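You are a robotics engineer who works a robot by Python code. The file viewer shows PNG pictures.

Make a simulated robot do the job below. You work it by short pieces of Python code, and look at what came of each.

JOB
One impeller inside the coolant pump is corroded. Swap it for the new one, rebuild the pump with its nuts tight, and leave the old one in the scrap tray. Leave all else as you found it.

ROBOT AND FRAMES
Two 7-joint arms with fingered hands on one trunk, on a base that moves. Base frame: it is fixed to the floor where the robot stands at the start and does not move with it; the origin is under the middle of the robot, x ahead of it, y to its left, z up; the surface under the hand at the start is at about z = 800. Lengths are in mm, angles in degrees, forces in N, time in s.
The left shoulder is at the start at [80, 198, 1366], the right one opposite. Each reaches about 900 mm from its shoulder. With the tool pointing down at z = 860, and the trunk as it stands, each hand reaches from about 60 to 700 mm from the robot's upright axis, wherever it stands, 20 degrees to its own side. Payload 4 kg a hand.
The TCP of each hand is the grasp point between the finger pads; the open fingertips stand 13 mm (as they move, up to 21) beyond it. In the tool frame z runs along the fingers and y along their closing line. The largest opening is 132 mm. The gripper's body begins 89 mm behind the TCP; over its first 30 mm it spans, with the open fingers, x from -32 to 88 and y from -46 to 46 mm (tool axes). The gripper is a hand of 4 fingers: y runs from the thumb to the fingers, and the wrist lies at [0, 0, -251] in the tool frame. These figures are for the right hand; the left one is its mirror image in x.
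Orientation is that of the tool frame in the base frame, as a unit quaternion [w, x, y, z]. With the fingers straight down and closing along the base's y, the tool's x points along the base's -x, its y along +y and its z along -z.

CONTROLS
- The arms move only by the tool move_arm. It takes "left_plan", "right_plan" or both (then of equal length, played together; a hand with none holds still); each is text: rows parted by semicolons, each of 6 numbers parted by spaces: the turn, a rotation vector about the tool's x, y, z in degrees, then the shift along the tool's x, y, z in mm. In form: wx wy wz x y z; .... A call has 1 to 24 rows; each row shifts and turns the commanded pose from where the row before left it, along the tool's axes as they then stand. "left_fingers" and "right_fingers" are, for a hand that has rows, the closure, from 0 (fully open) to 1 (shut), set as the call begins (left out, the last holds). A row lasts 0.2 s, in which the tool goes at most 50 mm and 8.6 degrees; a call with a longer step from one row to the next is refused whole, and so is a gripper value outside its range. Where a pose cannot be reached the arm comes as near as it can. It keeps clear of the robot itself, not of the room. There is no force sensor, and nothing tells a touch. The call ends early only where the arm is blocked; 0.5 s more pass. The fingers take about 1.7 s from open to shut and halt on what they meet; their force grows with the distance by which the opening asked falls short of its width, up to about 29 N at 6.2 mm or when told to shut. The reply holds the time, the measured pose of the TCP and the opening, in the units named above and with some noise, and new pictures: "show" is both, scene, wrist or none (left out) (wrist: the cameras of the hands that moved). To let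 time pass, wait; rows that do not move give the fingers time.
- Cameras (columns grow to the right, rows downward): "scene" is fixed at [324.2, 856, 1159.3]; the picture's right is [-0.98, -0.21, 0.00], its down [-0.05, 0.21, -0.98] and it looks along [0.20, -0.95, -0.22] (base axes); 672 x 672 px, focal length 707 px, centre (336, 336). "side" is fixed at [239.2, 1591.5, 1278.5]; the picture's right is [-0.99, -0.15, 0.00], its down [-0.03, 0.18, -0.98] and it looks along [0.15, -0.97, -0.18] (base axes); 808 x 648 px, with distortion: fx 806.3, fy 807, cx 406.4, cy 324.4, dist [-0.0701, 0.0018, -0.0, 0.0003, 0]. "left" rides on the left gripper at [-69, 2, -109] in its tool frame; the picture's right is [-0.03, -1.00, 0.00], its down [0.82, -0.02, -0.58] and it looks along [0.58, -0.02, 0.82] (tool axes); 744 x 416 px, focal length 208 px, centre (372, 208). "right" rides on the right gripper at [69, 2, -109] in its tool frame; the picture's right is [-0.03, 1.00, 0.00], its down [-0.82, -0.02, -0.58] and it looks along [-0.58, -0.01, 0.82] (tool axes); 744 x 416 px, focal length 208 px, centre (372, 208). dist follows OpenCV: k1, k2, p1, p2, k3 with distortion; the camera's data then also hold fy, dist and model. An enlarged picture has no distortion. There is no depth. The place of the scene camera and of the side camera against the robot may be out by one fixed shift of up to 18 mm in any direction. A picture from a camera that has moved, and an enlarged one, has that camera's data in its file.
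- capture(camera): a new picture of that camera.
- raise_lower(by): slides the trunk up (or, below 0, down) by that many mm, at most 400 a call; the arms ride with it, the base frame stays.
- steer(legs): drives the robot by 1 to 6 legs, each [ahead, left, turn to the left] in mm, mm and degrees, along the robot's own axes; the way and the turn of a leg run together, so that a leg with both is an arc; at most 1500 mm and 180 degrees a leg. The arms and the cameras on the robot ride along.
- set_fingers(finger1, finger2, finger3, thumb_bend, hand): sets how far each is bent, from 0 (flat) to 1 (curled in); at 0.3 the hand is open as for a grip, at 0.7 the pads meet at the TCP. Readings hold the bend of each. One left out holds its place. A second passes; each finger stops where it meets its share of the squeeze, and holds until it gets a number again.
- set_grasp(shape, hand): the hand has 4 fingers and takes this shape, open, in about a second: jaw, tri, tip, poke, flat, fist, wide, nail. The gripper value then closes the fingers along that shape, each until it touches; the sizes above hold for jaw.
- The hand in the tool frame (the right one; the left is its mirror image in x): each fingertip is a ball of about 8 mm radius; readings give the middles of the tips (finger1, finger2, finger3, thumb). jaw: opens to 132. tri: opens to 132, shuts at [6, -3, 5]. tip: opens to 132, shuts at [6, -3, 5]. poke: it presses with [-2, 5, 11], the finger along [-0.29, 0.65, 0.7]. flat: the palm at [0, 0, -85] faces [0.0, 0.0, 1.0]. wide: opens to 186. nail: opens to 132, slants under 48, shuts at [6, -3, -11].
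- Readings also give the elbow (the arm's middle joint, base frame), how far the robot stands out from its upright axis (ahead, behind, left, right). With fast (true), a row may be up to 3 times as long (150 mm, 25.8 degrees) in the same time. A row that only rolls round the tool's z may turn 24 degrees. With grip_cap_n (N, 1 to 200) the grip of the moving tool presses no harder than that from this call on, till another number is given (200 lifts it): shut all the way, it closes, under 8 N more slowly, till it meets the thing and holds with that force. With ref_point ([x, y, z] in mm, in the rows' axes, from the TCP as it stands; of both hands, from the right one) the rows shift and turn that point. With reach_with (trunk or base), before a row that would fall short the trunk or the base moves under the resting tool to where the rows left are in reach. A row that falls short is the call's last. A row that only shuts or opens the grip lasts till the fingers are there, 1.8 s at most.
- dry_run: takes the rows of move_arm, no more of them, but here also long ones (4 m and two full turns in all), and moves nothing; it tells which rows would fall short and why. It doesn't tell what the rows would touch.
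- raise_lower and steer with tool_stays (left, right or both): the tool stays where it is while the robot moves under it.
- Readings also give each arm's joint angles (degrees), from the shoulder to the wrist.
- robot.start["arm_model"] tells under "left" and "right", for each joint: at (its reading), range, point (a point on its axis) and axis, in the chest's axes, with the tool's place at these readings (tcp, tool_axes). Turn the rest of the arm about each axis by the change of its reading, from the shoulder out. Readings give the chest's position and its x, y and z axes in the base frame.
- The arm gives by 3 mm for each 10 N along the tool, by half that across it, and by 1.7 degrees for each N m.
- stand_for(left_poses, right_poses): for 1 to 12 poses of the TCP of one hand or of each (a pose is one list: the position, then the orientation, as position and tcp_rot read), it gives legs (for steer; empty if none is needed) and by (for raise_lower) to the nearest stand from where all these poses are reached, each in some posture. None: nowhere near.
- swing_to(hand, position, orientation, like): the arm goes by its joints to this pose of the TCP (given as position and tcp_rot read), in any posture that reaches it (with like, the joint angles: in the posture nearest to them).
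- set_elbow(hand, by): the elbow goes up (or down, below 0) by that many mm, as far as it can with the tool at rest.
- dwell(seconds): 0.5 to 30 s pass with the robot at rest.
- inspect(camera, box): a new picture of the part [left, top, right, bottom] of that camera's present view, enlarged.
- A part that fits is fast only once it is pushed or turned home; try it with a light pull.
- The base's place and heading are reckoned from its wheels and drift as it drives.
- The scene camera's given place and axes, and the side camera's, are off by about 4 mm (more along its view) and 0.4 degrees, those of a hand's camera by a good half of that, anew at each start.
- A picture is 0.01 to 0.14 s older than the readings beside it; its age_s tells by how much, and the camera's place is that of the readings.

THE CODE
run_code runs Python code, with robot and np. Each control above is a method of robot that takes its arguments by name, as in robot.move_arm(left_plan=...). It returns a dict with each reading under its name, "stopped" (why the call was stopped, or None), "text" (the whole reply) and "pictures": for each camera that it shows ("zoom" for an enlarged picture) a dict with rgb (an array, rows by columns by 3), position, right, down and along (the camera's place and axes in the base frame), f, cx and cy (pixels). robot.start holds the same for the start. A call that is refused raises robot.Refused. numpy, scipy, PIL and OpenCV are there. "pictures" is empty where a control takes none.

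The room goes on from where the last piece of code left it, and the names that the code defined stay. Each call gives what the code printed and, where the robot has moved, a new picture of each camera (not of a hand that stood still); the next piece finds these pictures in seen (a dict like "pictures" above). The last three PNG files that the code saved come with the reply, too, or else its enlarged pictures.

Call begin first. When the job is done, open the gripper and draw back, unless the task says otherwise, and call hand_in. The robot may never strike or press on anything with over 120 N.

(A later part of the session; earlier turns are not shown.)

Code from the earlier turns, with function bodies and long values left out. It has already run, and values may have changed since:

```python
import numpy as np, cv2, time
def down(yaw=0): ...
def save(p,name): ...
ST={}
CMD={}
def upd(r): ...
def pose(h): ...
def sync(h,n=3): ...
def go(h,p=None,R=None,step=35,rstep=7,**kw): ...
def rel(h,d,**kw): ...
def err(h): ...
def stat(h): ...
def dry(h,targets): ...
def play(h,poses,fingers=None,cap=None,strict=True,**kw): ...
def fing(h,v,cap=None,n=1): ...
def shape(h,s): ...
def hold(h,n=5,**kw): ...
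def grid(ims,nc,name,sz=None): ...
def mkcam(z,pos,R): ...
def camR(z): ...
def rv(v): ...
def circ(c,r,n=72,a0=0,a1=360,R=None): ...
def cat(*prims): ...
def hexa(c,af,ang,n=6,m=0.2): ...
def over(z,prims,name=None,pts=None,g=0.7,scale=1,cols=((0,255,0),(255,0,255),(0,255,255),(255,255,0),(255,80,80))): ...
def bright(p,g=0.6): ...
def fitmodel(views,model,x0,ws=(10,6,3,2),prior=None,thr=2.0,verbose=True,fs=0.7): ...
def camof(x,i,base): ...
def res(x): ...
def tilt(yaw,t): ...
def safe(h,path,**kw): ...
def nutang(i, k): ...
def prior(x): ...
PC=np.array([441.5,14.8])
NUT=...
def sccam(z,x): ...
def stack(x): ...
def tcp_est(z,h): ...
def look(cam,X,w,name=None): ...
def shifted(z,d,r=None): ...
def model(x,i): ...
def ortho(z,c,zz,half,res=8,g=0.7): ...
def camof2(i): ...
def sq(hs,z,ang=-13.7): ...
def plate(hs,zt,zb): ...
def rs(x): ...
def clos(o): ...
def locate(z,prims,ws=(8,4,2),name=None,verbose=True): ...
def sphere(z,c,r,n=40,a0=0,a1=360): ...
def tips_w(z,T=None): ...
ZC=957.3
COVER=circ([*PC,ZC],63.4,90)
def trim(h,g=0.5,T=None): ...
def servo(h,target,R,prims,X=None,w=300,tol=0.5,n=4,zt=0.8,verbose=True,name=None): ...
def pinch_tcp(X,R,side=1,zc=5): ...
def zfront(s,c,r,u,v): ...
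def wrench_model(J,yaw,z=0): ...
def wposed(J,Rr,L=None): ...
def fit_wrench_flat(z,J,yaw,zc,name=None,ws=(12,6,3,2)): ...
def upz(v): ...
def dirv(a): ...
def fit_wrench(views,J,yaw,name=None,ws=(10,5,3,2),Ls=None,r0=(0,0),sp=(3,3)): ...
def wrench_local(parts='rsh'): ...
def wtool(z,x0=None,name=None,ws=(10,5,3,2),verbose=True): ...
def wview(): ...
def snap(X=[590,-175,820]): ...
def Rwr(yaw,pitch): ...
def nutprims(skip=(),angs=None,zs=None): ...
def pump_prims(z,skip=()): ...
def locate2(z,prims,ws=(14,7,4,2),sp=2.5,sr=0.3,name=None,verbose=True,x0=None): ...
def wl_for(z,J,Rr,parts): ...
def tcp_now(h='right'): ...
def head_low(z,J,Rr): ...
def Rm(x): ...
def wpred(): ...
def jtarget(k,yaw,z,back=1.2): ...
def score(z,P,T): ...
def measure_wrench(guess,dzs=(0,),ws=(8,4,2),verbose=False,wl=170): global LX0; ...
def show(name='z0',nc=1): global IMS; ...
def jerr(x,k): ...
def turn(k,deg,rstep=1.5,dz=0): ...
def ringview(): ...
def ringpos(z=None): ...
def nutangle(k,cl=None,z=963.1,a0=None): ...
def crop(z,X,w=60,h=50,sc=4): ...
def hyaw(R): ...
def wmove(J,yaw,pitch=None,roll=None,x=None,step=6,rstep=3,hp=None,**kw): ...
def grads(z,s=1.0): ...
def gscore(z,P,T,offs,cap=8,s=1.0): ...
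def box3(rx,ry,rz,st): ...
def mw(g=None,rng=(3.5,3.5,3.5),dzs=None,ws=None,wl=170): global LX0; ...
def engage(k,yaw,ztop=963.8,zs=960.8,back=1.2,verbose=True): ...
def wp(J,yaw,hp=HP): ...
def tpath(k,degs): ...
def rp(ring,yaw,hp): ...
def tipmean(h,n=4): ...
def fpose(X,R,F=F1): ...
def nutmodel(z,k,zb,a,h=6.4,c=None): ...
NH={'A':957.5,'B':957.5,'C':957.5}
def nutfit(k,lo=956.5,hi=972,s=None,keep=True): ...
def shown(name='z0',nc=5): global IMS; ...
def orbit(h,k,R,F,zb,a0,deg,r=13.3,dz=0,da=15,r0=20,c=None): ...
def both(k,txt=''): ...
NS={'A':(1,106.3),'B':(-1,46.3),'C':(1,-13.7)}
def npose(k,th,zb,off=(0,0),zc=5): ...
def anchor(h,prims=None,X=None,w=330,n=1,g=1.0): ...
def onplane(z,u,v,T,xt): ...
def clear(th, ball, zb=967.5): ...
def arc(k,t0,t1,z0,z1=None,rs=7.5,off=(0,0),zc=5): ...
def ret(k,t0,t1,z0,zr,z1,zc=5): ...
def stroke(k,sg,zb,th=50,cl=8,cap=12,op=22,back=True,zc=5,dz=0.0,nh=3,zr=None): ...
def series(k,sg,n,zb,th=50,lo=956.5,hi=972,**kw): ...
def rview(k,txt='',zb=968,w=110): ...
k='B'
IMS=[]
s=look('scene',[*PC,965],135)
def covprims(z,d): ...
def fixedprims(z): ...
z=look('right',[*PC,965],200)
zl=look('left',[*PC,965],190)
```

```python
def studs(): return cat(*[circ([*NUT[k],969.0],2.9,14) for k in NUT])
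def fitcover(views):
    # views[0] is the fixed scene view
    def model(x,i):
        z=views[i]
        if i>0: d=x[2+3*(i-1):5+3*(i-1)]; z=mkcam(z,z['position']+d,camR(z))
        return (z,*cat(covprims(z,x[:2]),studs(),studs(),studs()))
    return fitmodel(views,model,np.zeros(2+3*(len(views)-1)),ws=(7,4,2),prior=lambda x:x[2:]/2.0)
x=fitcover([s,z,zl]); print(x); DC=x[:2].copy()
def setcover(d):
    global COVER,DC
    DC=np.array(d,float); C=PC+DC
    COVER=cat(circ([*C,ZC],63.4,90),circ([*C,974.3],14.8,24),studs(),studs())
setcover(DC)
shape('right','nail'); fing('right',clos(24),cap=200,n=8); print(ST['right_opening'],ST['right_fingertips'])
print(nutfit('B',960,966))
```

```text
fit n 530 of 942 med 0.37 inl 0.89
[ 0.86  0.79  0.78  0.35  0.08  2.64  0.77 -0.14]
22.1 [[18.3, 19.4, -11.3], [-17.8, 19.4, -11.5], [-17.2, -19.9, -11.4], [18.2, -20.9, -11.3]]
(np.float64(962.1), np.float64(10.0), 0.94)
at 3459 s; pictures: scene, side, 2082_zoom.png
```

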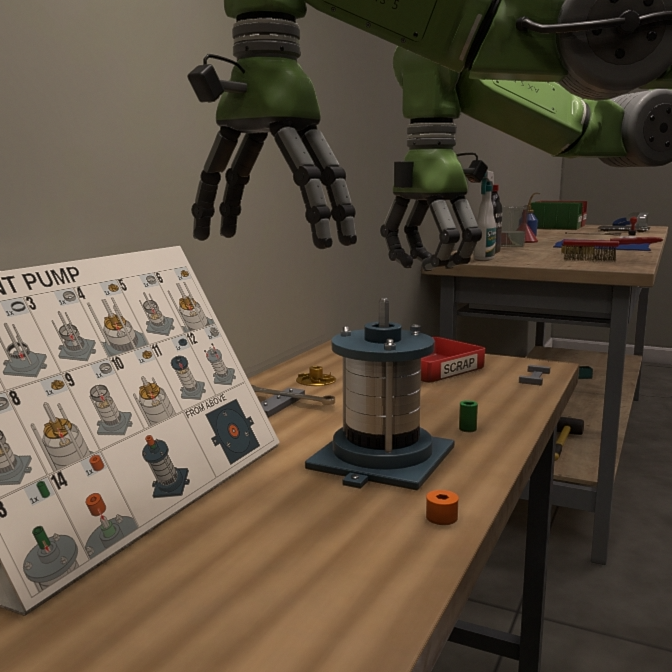

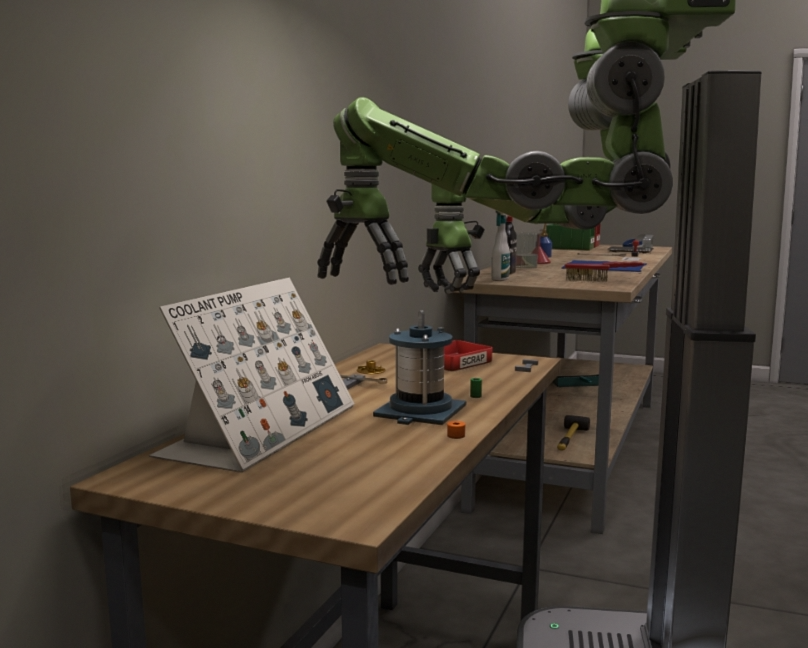

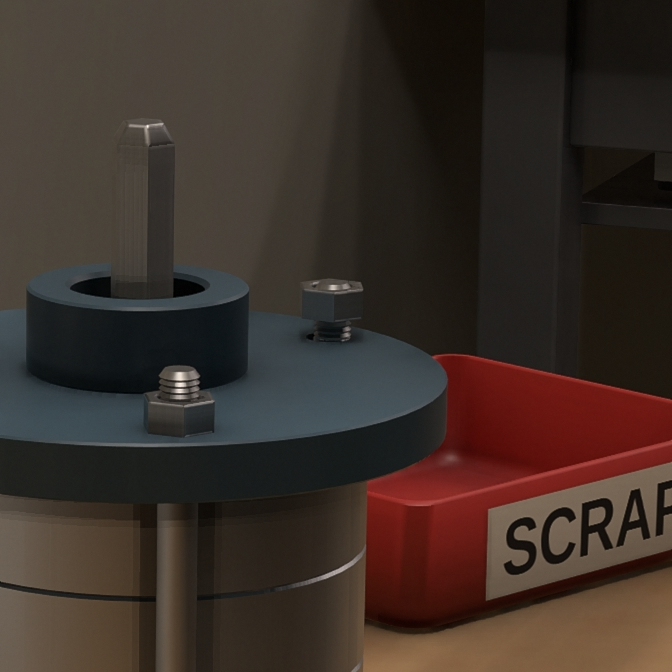

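```python
def settle(h,target,R,prims=None,X=None,w=330,tol=0.45,zt=0.6,n=5,verbose=True):
    """visual servo; leaves CMD anchored on the measured pose"""
    for i in range(n+1):
        c,e=anchor(h,prims,X,w,g=0)
        e=c['T'][0]-np.array(target)
        if verbose: print('  e',np.round(e,2),end='')
        if (np.linalg.norm(e[:2])<tol and abs(e[2])<zt) or i==n: break
        go(h,CMD[h][0]-0.8*e,step=2)
    if verbose: print()
    CMD[h]=(np.array(target,float)+e*0.5,CMD[h][1]); return c
IMS=[]
go('right',*npose('B',-6,990,zc=-11),step=12); c,e=anchor('right',g=0.7); print(e)
go('right',*npose('B',-6,974,zc=-11),step=4); c=settle('right',*npose('B',-6,974,zc=-11),n=2)
go('right',*npose('B',-6,971,zc=-11),step=1.5); c=settle('right',*npose('B',-6,971,zc=-11))
print(tips_w(c)); rview('B','open')
over(c,[COVER],'z1',scale=2); grid(IMS,1,'z0'); IMS=[]
```

```text
[-1.38 -1.44 -1.26]
  e [ 0.49 -0.74 -1.27]  e [ 0.68 -0.42 -1.01]  e [0.02 0.32 1.53]
  e [-0.39  0.26  0.39]  e [-0.55  0.3   0.34]  e [-0.61  0.38  0.02]  e [ 0.93  0.06 -1.2 ]  e [-0.06 -0.24  0.73]  e [ 0.74 -1.05  0.6 ]
[[366.15 -32.74 971.91]
 [393.46  -9.12 972.25]
 [418.71 -39.24 971.99]
 [392.59 -63.15 971.75]]
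at 3467 s; pictures: scene, right, side, z1.png, z0.png
```

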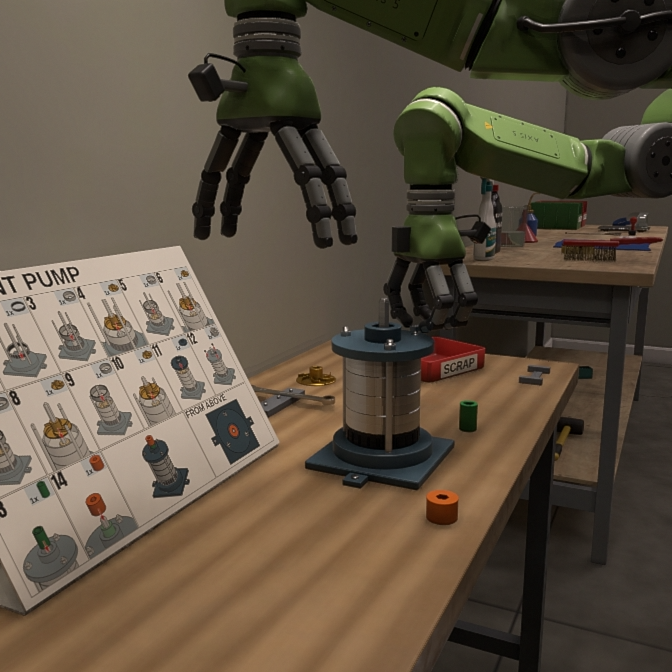

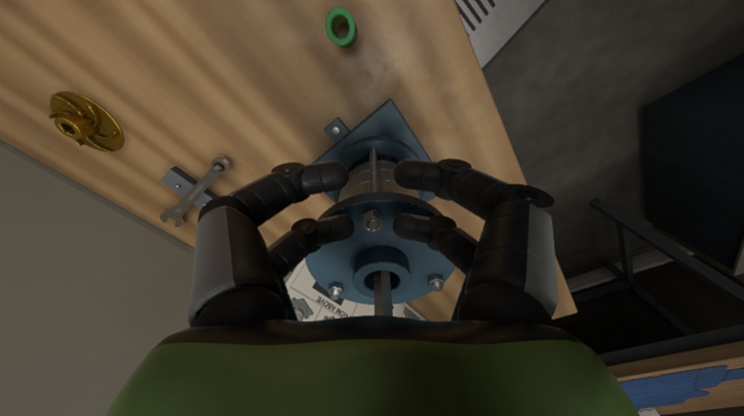

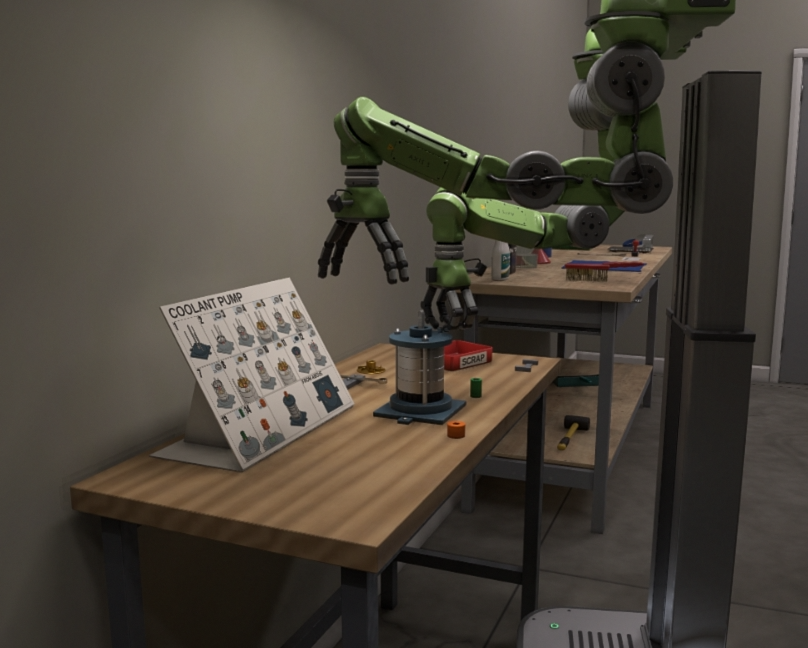

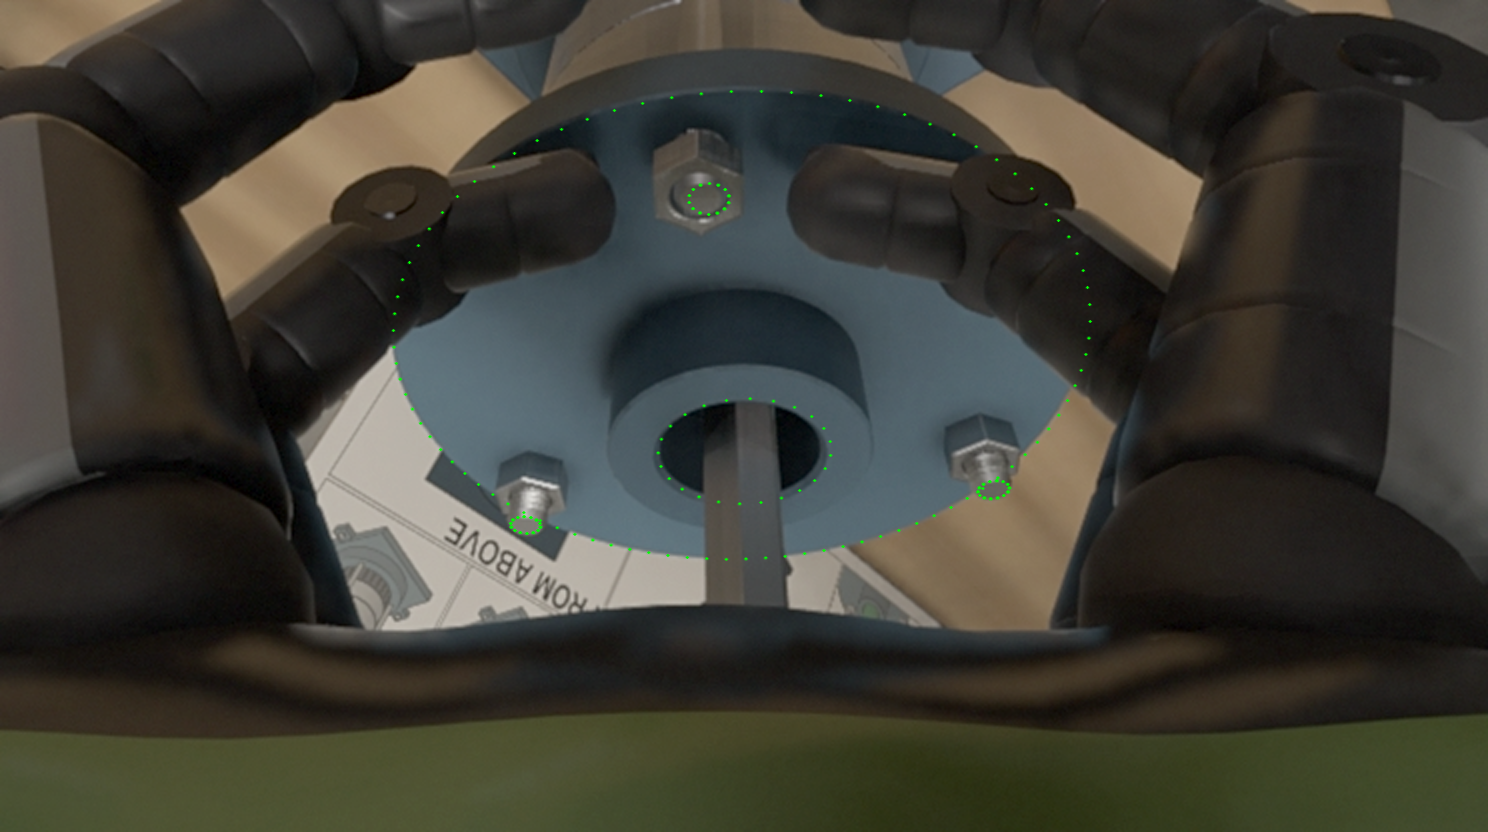

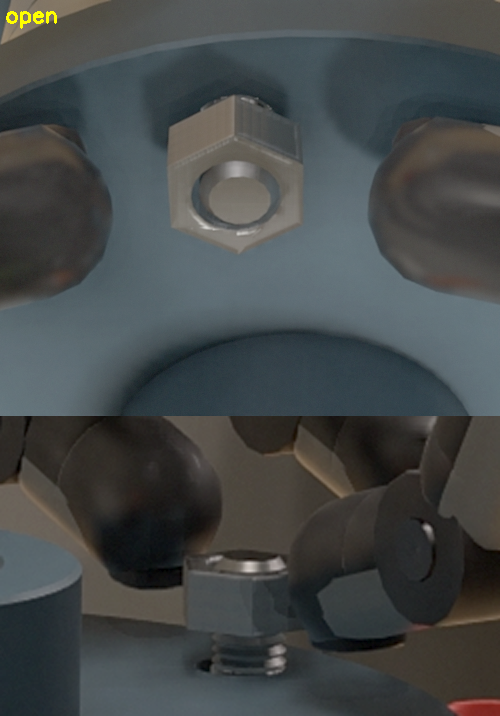

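```python
IMS=[]
rel('right',[0,0,-0.7],step=1)
print(fing('right',1.0,cap=5,n=1),ST['right_fingertips']); hold('right',3); print(ST['right_fingertips']); rview('B','shut')
for i in range(2):
    rel('right',[0,0,3],step=1); print(ST['right_fingertips'],err('right')); rview('B','up')
grid(IMS,3,'z0'); IMS=[]
```

```text
3.3 [[17.6, 5.0, -11.9], [-18.0, 12.3, -10.3], [-17.5, -12.3, -11.1], [18.4, -7.0, -11.0]]
[[17.6, 5.0, -11.9], [-18.0, 12.3, -10.3], [-17.5, -12.3, -11.1], [18.4, -7.0, -11.0]]
[[17.6, 5.0, -11.9], [-18.0, 12.3, -10.3], [-17.5, -12.3, -11.1], [18.4, -7.0, -11.0]] (array([-0.12,  0.55,  1.2 ]), array([-0.36, -0.01, -0.17]))
[[17.6, 5.0, -11.9], [-18.0, 12.3, -10.3], [-17.5, -12.3, -11.1], [18.4, -7.0, -11.0]] (array([-0.12,  0.45,  1.  ]), array([-0.36, -0.01, -0.17]))
at 3472 s; pictures: scene, right, side, z0.png
```

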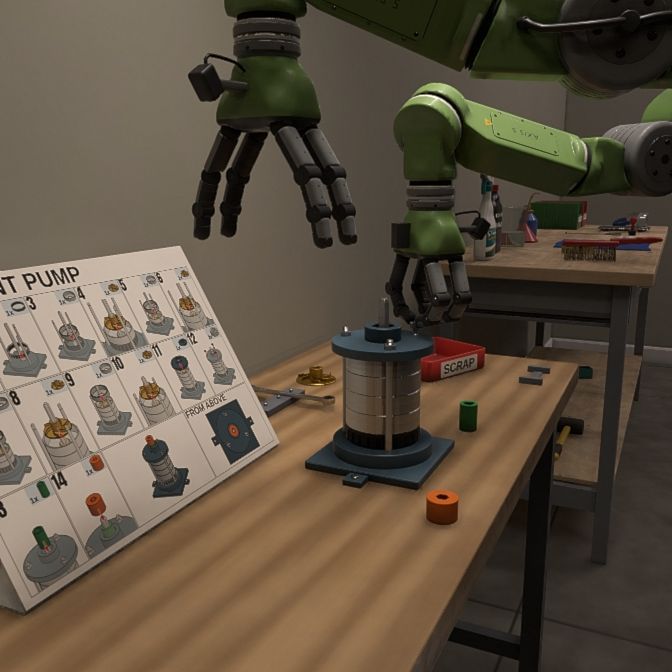

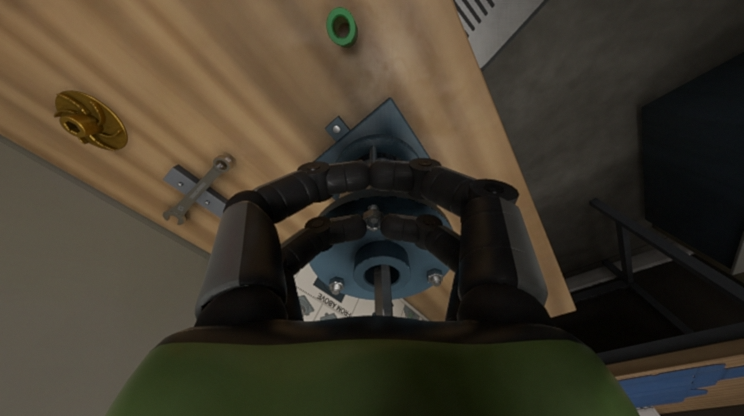

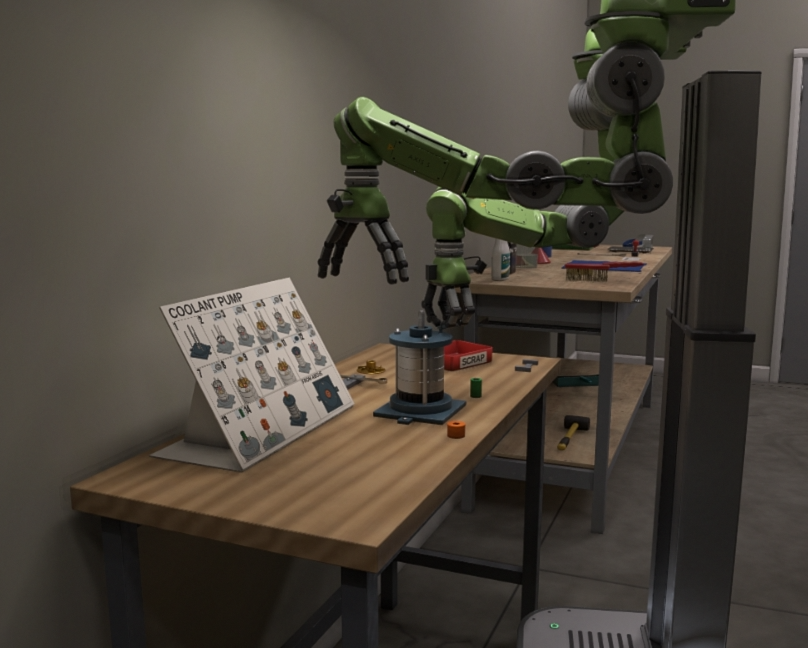

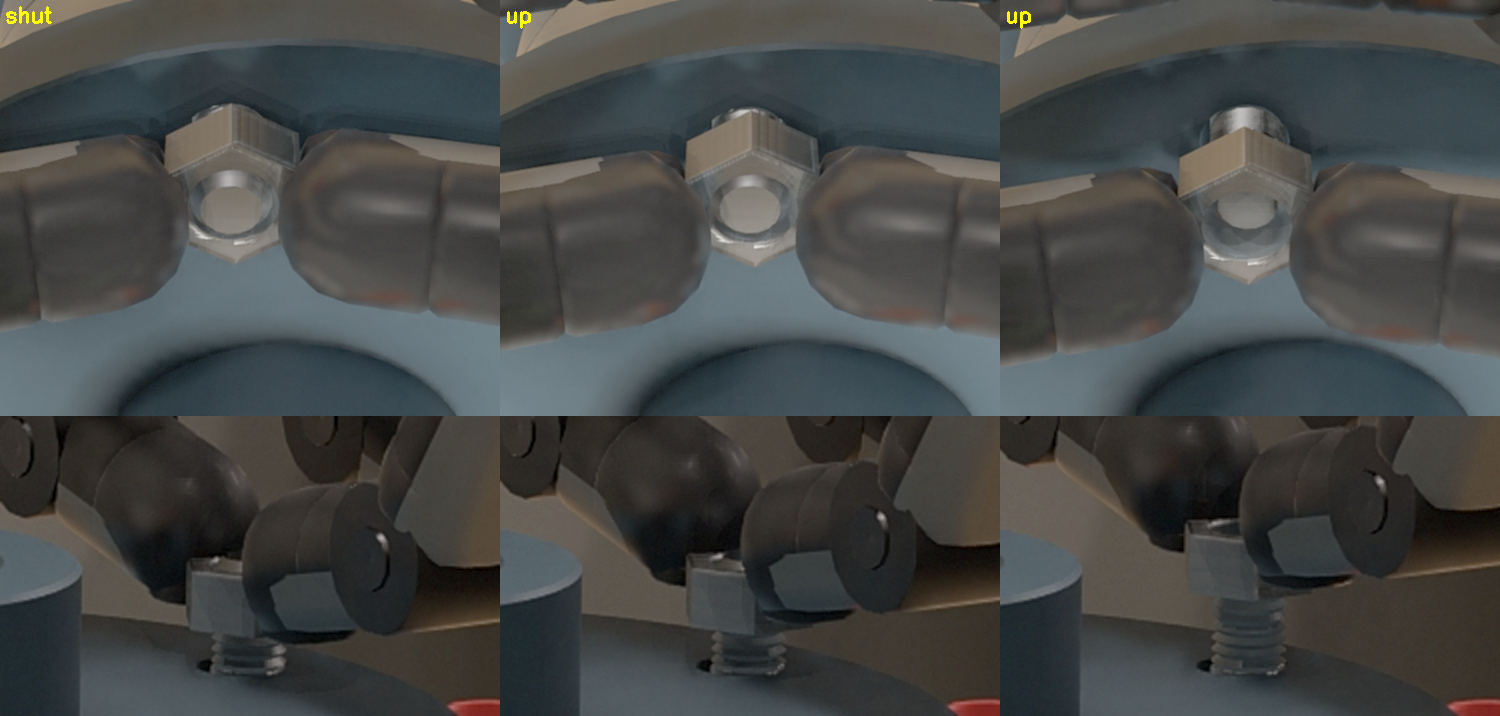

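```python
IMS=[]
rel('right',[0,0,4],step=1); rview('B','up',972)
rel('right',[0,0,8],step=2); rview('B','up',980)
s=look('scene',[*NUT['B'],980],112); save(crop(s,[*NUT['B'],980],160,130,4),'z1')
grid(IMS,2,'z0'); IMS=[]; print(ST['right_fingertips']); stat('right')
zl=look('left',[*NUT['B'],980],130); save(bright(zl,0.7),'z2')
```

```text
[[17.6, 5.0, -11.9], [-18.0, 12.3, -10.3], [-17.5, -12.3, -11.1], [18.4, -7.0, -11.0]]
right pos [392.5 -33.2 978. ] err [0.18 1.65 0.4 ] [-0.36 -0.01 -0.17] open 2.8 q [-27.9, -30.6, 69.6, 67.1, 129.5, 134.8, 27.5] chest 1433.1 t 3474.5
at 3474 s; pictures: scene, right, side, z1.png, z0.png, z2.png
```

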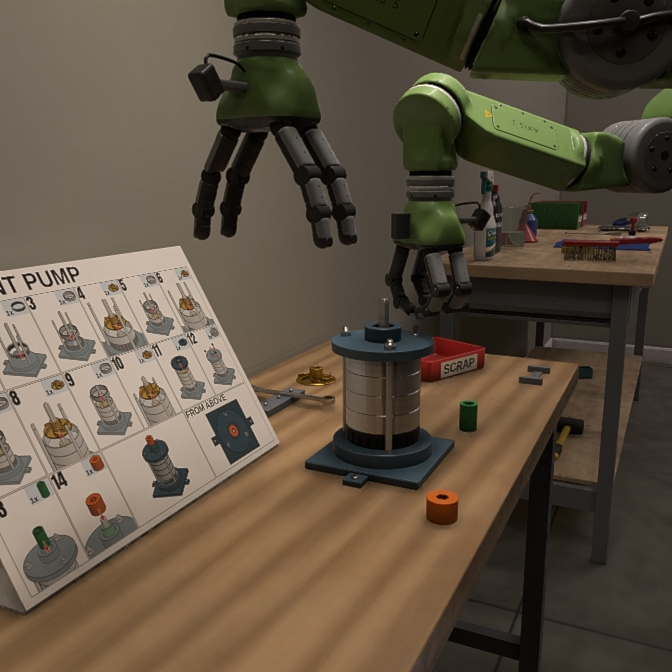

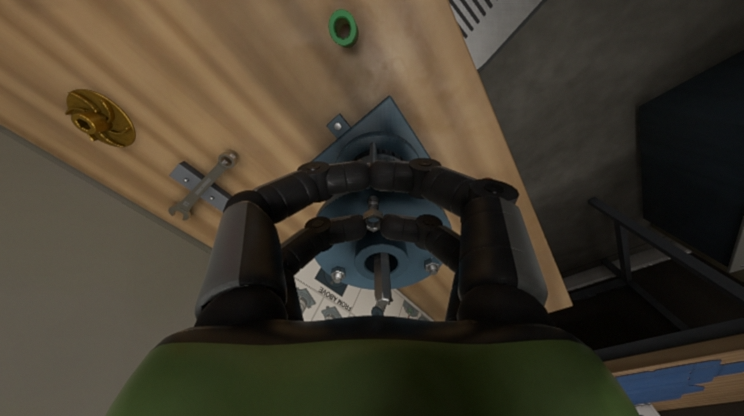

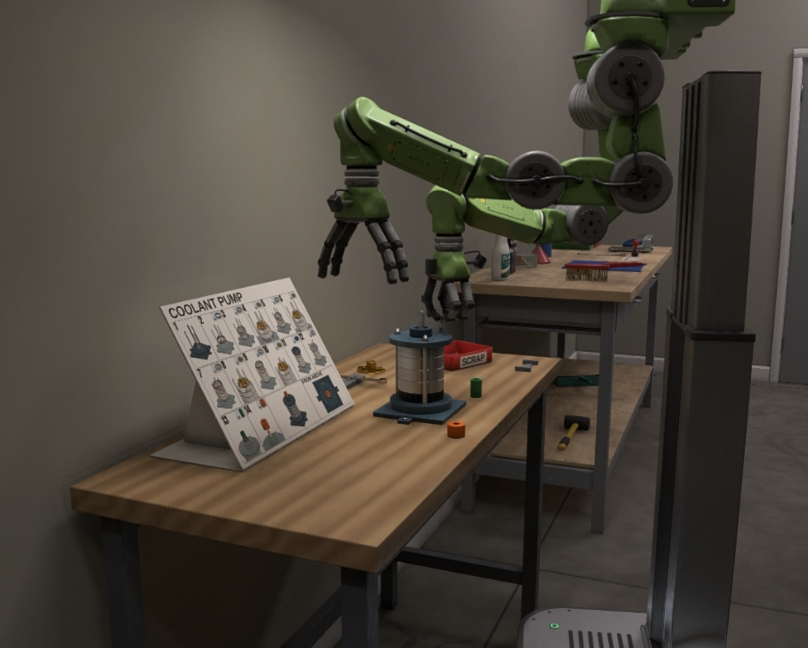

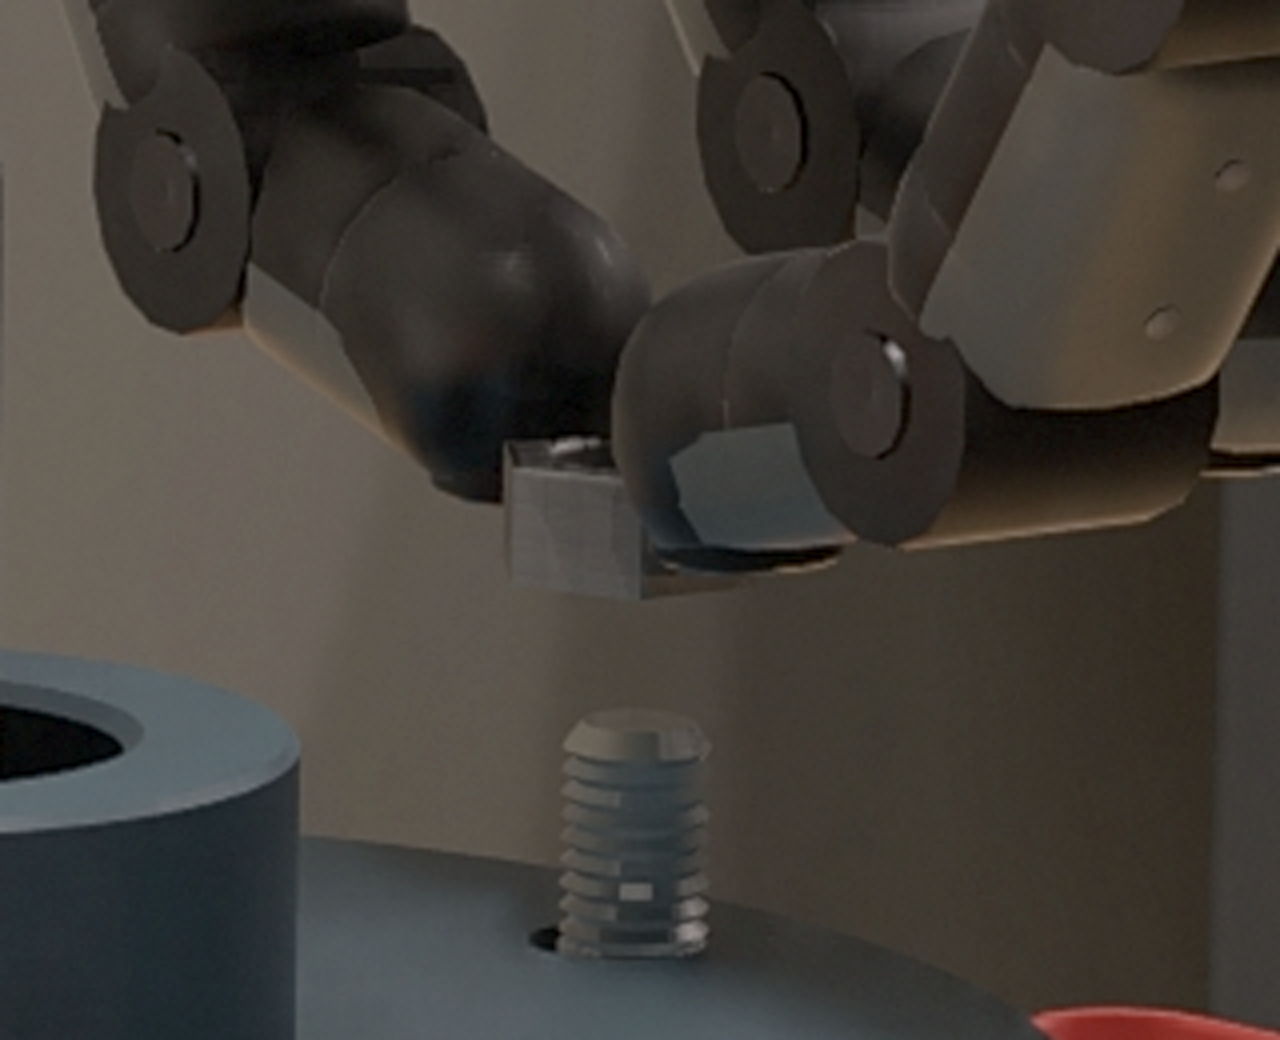

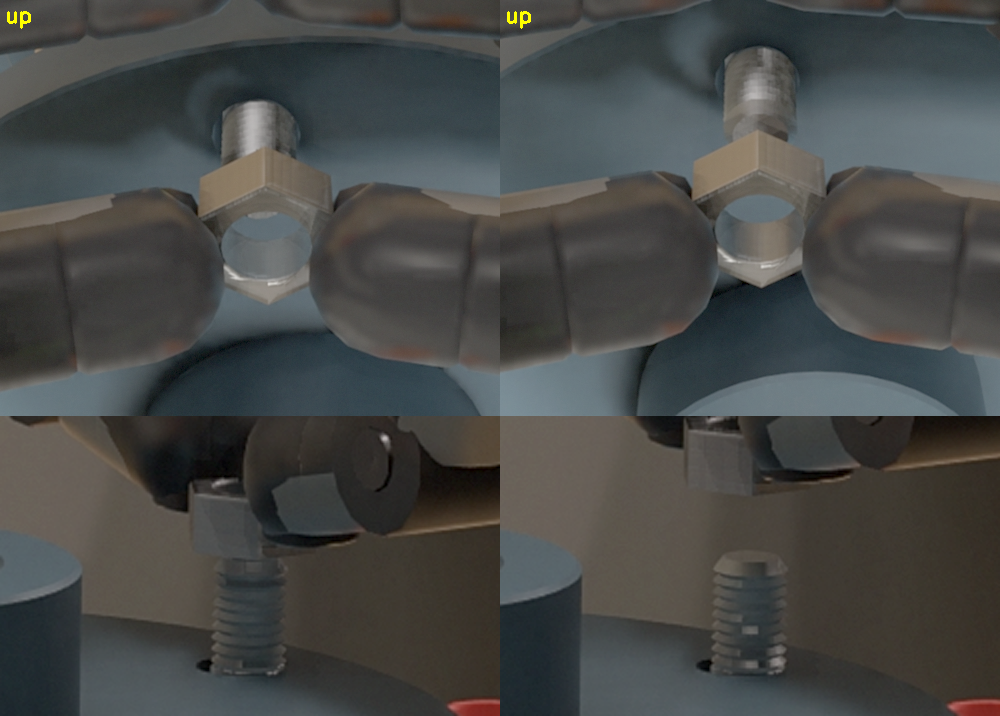

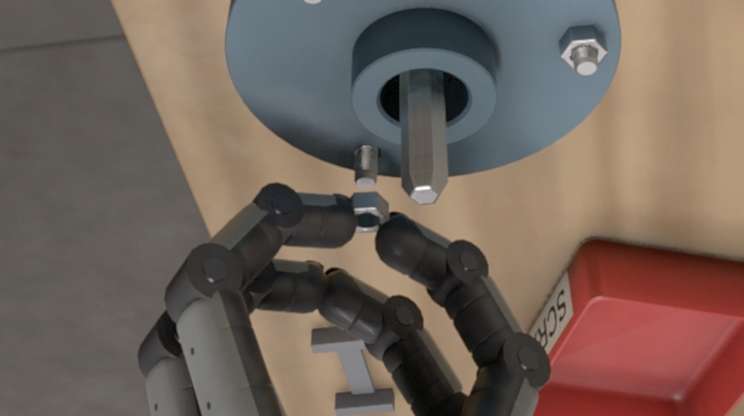

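```python
def fitnut(views,X,a,ws=(5,3,1.5)):
    """free nut: centre x,y, bottom z, angle"""
    def model(x,i):
        z=views[i]; pr=[nutmodel(z,None,x[2],x[3],c=x[:2])]
        return (z,*cat(*pr))
    return fitmodel(views,model,np.r_[X,a],ws=ws,verbose=False)
c,e=anchor('right',g=0.0); print(e)
f=nutfit('B',974,981); print(f,'TCP z',c['T'][0][2]); NDZ=c['T'][0][2]-f[0]; print(NDZ); IMS=[]
SPOT={'B':np.array([530.,-258]),'C':np.array([465.,-258]),'A':np.array([400.,-258])}
def ntcp(k,xy,ztcp,yaw):
    R=down(yaw); p=pinch_tcp([*xy,0],R,NS[k][0],0); p[2]=ztcp; return p,R
path=[ntcp('B',NUT['B']+45*dirv(235),980,40),ntcp('B',(420,-130),975,30),ntcp('B',(470,-200),900,15),ntcp('B',SPOT['B'],850,0),ntcp('B',SPOT['B'],822,0)]
safe('right',path,step=14,rstep=3); hold('right',3); stat('right'); print(ST['right_fingertips'])
z=look('right',[*SPOT['B'],815],130,'z0'); s=look('side',[*SPOT['B'],815],110,'z1')
```

```text
[-0.11  0.55 -0.03]
(np.float64(977.1), np.float64(8.0), 0.68) TCP z 977.5747495982263
0.4747495982262535
right pos [ 511.6 -258.3  824.8] err [-0.4 -0.3  2.8] [-0.11  0.   -0.23] open 2.8 q [7.9, 2.4, 32.8, 48.7, 148.8, 100.7, 51.1] chest 1429.6 t 3483.9
[[17.6, 5.0, -11.9], [-18.0, 12.3, -10.3], [-17.5, -12.3, -11.1], [18.4, -7.0, -11.0]]
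at 3484 s; pictures: scene, right, side, z0.png, z1.png
```

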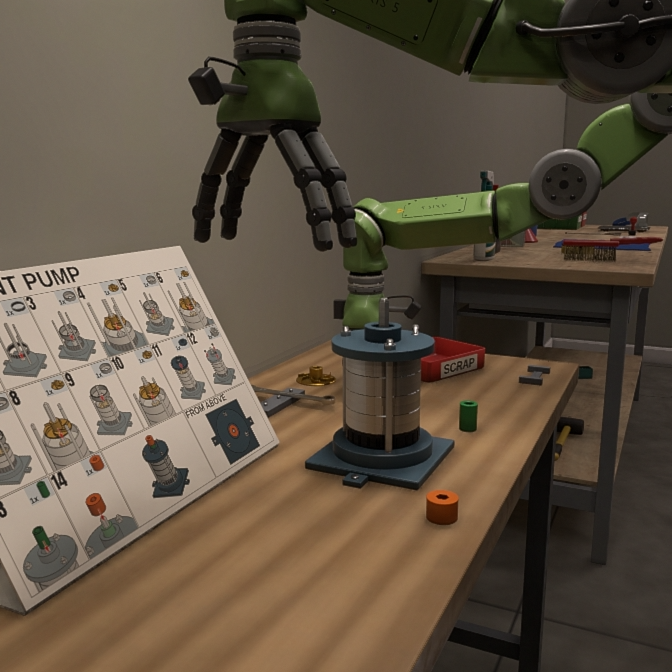

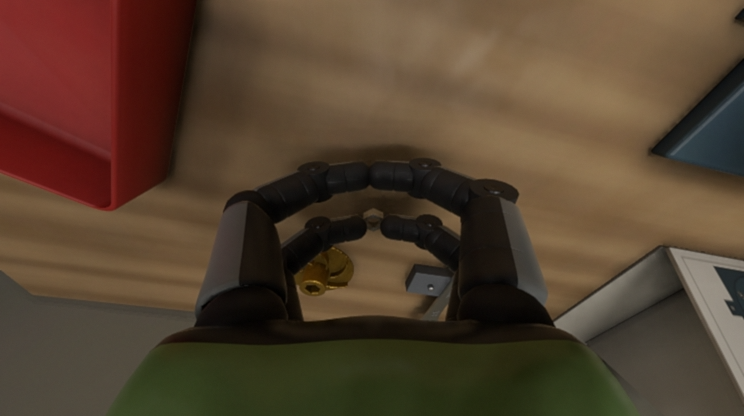

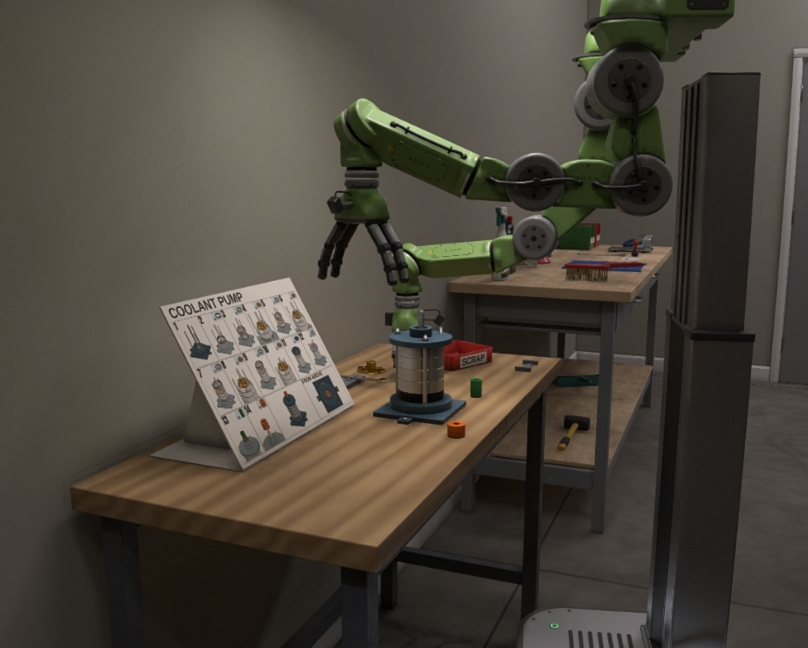

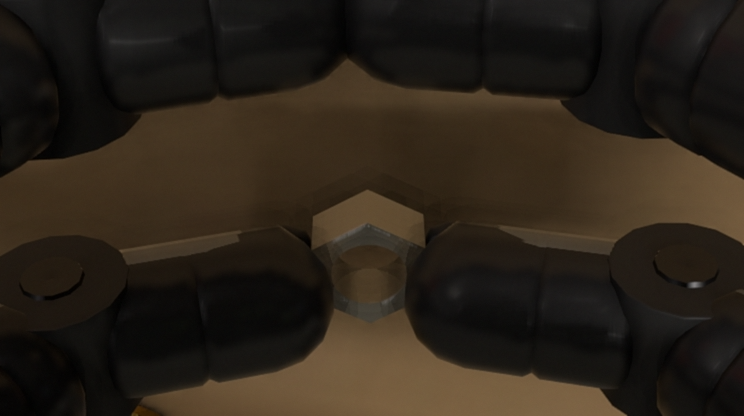

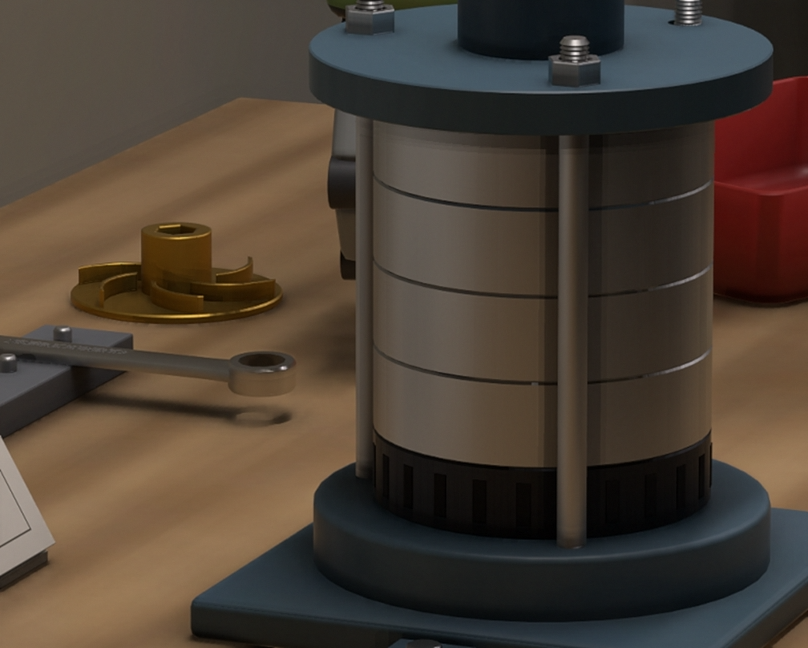

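```python
def zread(h,n=3):
    v=[]
    for i in range(n): upd(robot.dwell(seconds=0.5)); v.append(pose(h)[0])
    return np.mean(v,0)
def lower_to(h,z,step=2,pre=5):
    p=zread(h,2); 
    if p[2]-z>pre+2: rel(h,[0,0,z+pre-p[2]],step=step*2); p=zread(h,3)
    rel(h,[0,0,z-p[2]],step=step/2); p=zread(h,2); return p
print(lower_to('right',800.3),ST['right_fingertips'])
IM=[bright(look('right',[*SPOT['B'],803],130),0.6)]
fing('right',clos(24),cap=5,n=4); IM.append(bright(look('right',[*SPOT['B'],803],130),0.6))
rel('right',[0,0,20],step=4); z=look('right',[*SPOT['B'],803],130); IM.append(bright(z,0.6)); grid(IM,2,'z0')
```

```text
[ 510.7 -258.   800.7] [[17.6, 5.0, -11.9], [-18.0, 12.3, -10.3], [-17.5, -12.3, -11.1], [18.4, -7.0, -11.0]]
at 3493 s; pictures: scene, right, side, z0.png
```

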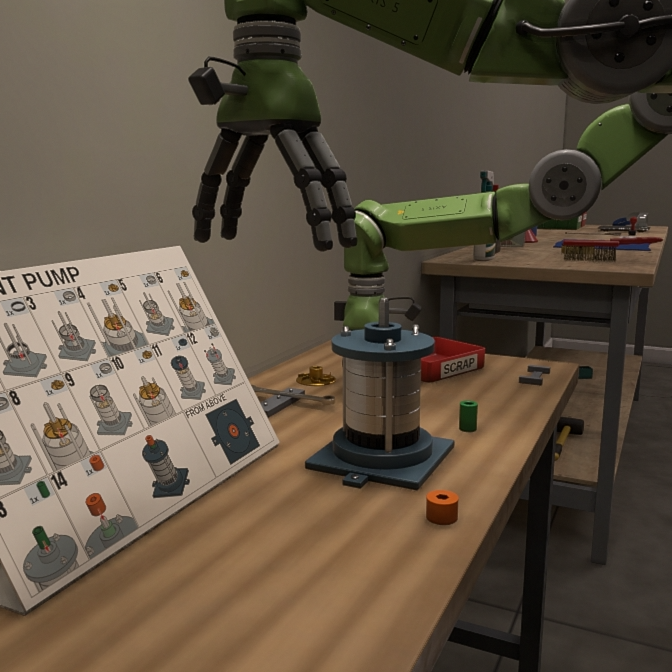

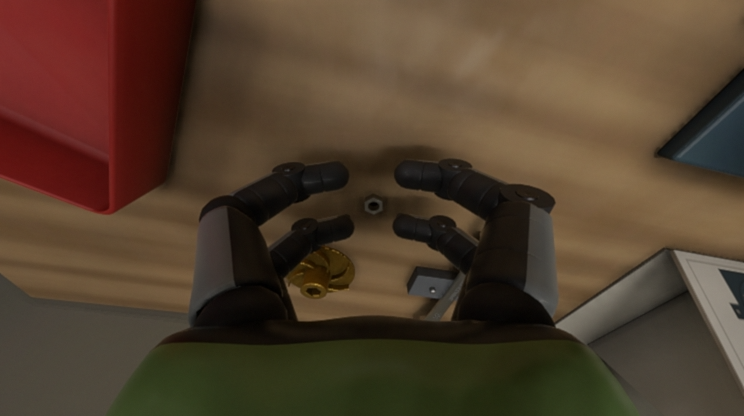

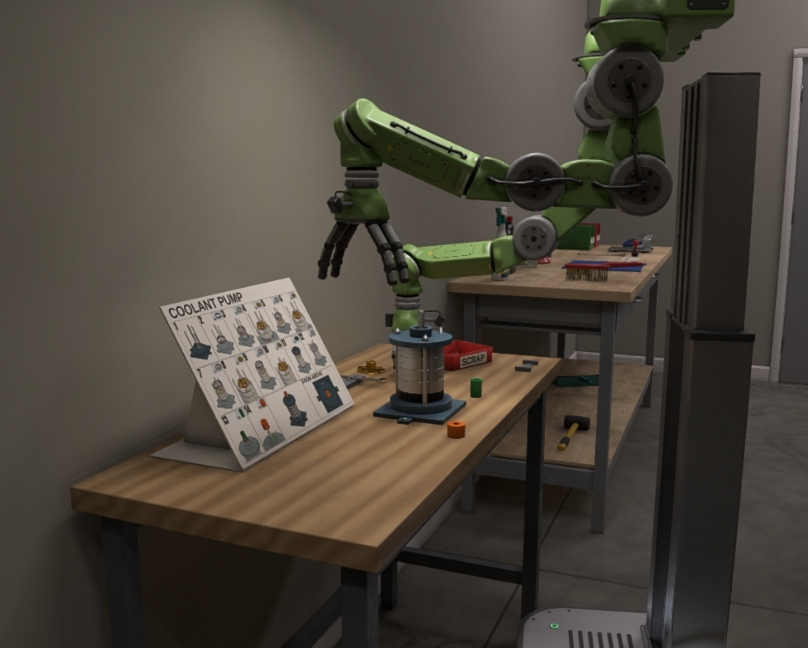

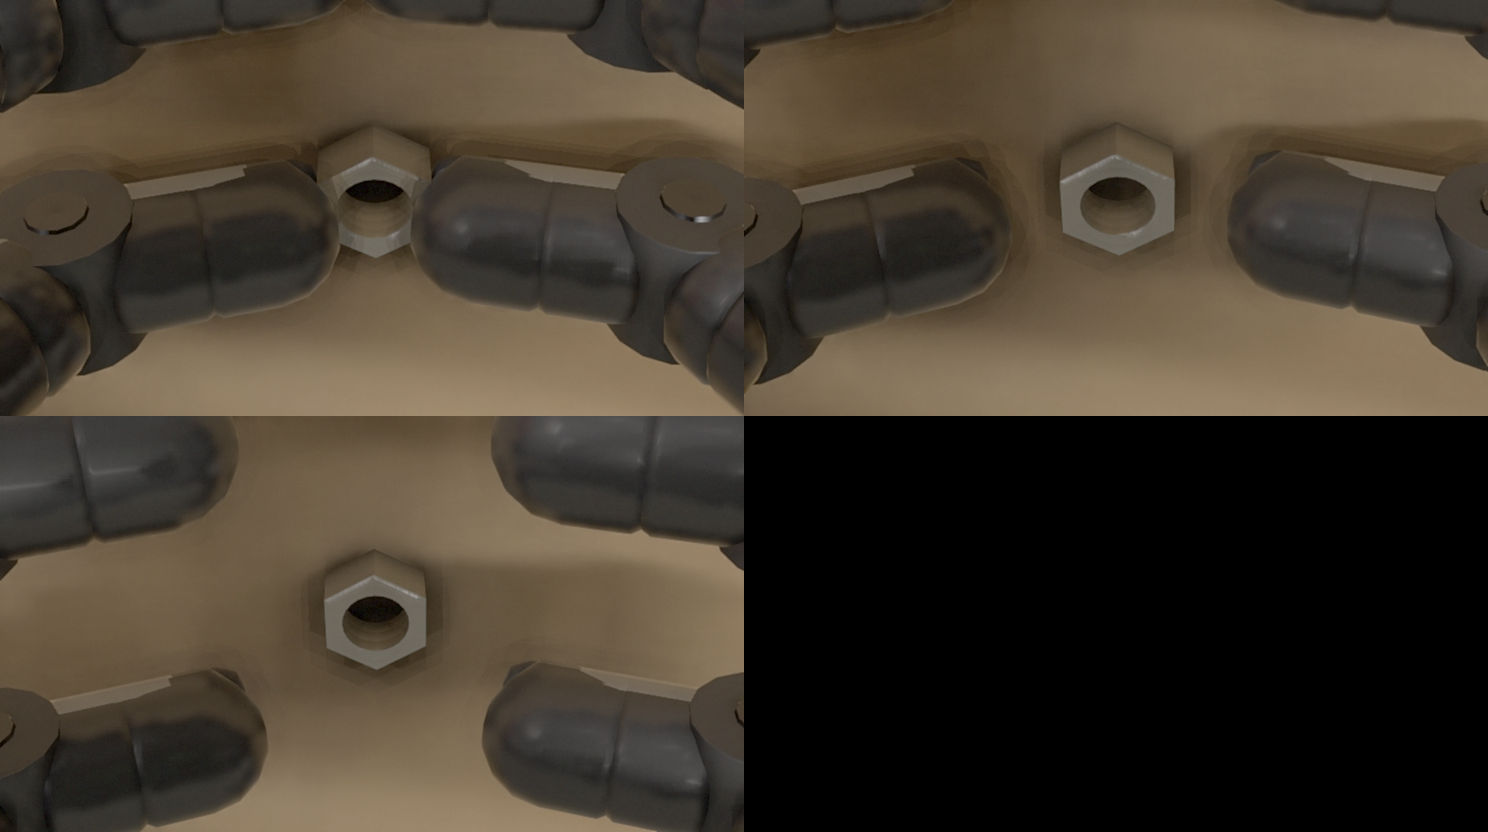

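```python
rel('right',[0,0,100],step=20)
safe('right',[(np.array([510,-170,1030.]),down(-5))]); shape('right','jaw'); fing('right',clos(22),cap=200,n=8)
print(dry('right',[npose('C',0,1030),npose('C',0,985),npose('C',-48,972),npose('C',0,969),npose('C',48,969)]))
safe('right',[npose('C',0,1030),npose('C',0,990)],step=20); hold('right',2); print(anchor('right',g=0.8,n=2)[1])
go('right',*npose('C',0,974),step=4); c,e=anchor('right',g=0.6); print(e); over(c,[COVER],'z1',scale=2)
def spin(k,sg,nmax,done,th=48,cl=8,cap=12,zmin=968.4,every=3,lo=956.5,hi=964):
    """bounded: at most nmax strokes"""
    log=[]
    for i in range(nmax):
        c,e=anchor('right',g=0.6); go('right',*npose(k,-sg*th,zmin),step=3)
        meas=(i%every==every-1) or i==nmax-1
        p,er=stroke(k,sg,zmin,th,cl=cl,cap=cap,back=False)
        f=nutfit(k,lo,hi,keep=meas) if MEAS[k]*sg>0 else None
        play('right',arc(k,sg*th,0,971.5,rs=8.4)) if MEAS[k]==0 else None
        if MEAS[k]==0: f=nutfit(k,lo,hi,keep=meas); play('right',arc(k,0,-sg*th,971.5,rs=8.4))
        else: play('right',arc(k,sg*th,-sg*th,971.5,rs=8.4))
        if MEAS[k]*sg<0: f=nutfit(k,lo,hi,keep=meas)
        log.append(f); print(i,'aim',np.round(e,1),'pinch',p,'err',np.round(er,1),'nut',[float(v) for v in f])
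        if done(log): return True
        if np.linalg.norm(er)>6: print('large error, stop'); return False
    return False
MEAS={'B':1,'C':-1,'A':0}
IMS=[]; play('right',arc('C',0,-48,974,971.5)); print(nutfit('C',956.5,960))
spin('C',1,4,lambda L:False,every=1); shown()
```

```text
every row is in reach
right fingertips at the last pose, as now bent (base frame): [[481.0, 17.0, 970.0], [511.0, 38.0, 970.0], [532.0, 7.0, 970.0], [502.0, -13.0, 970.0]]
[-0.51 -0.05  1.25]
[-0.15 -0.65  0.34]
(np.float64(957.4), np.float64(16.0), 0.82)
0 aim [-0.1  0.5 -0.9] pinch 7.8 err [ 0.3 -0.6  0. ] nut [957.3, 34.0, 0.85]
1 aim [-0.5 -0.8  0.4] pinch 9.2 err [1.4 0.  0.6] nut [957.1, 34.0, 0.88]
2 aim [-1.   1.6  1.1] pinch 8.3 err [-1.5  0.1 -0.1] nut [957.4, 48.0, 0.84]
3 aim [-1.  -0.7 -0.3] pinch 4.8 err [-0.5  0.9  2.4] nut [957.7, 6.0, 0.91]
at 3545 s; pictures: scene, right, side, z1.png, z0.png
```

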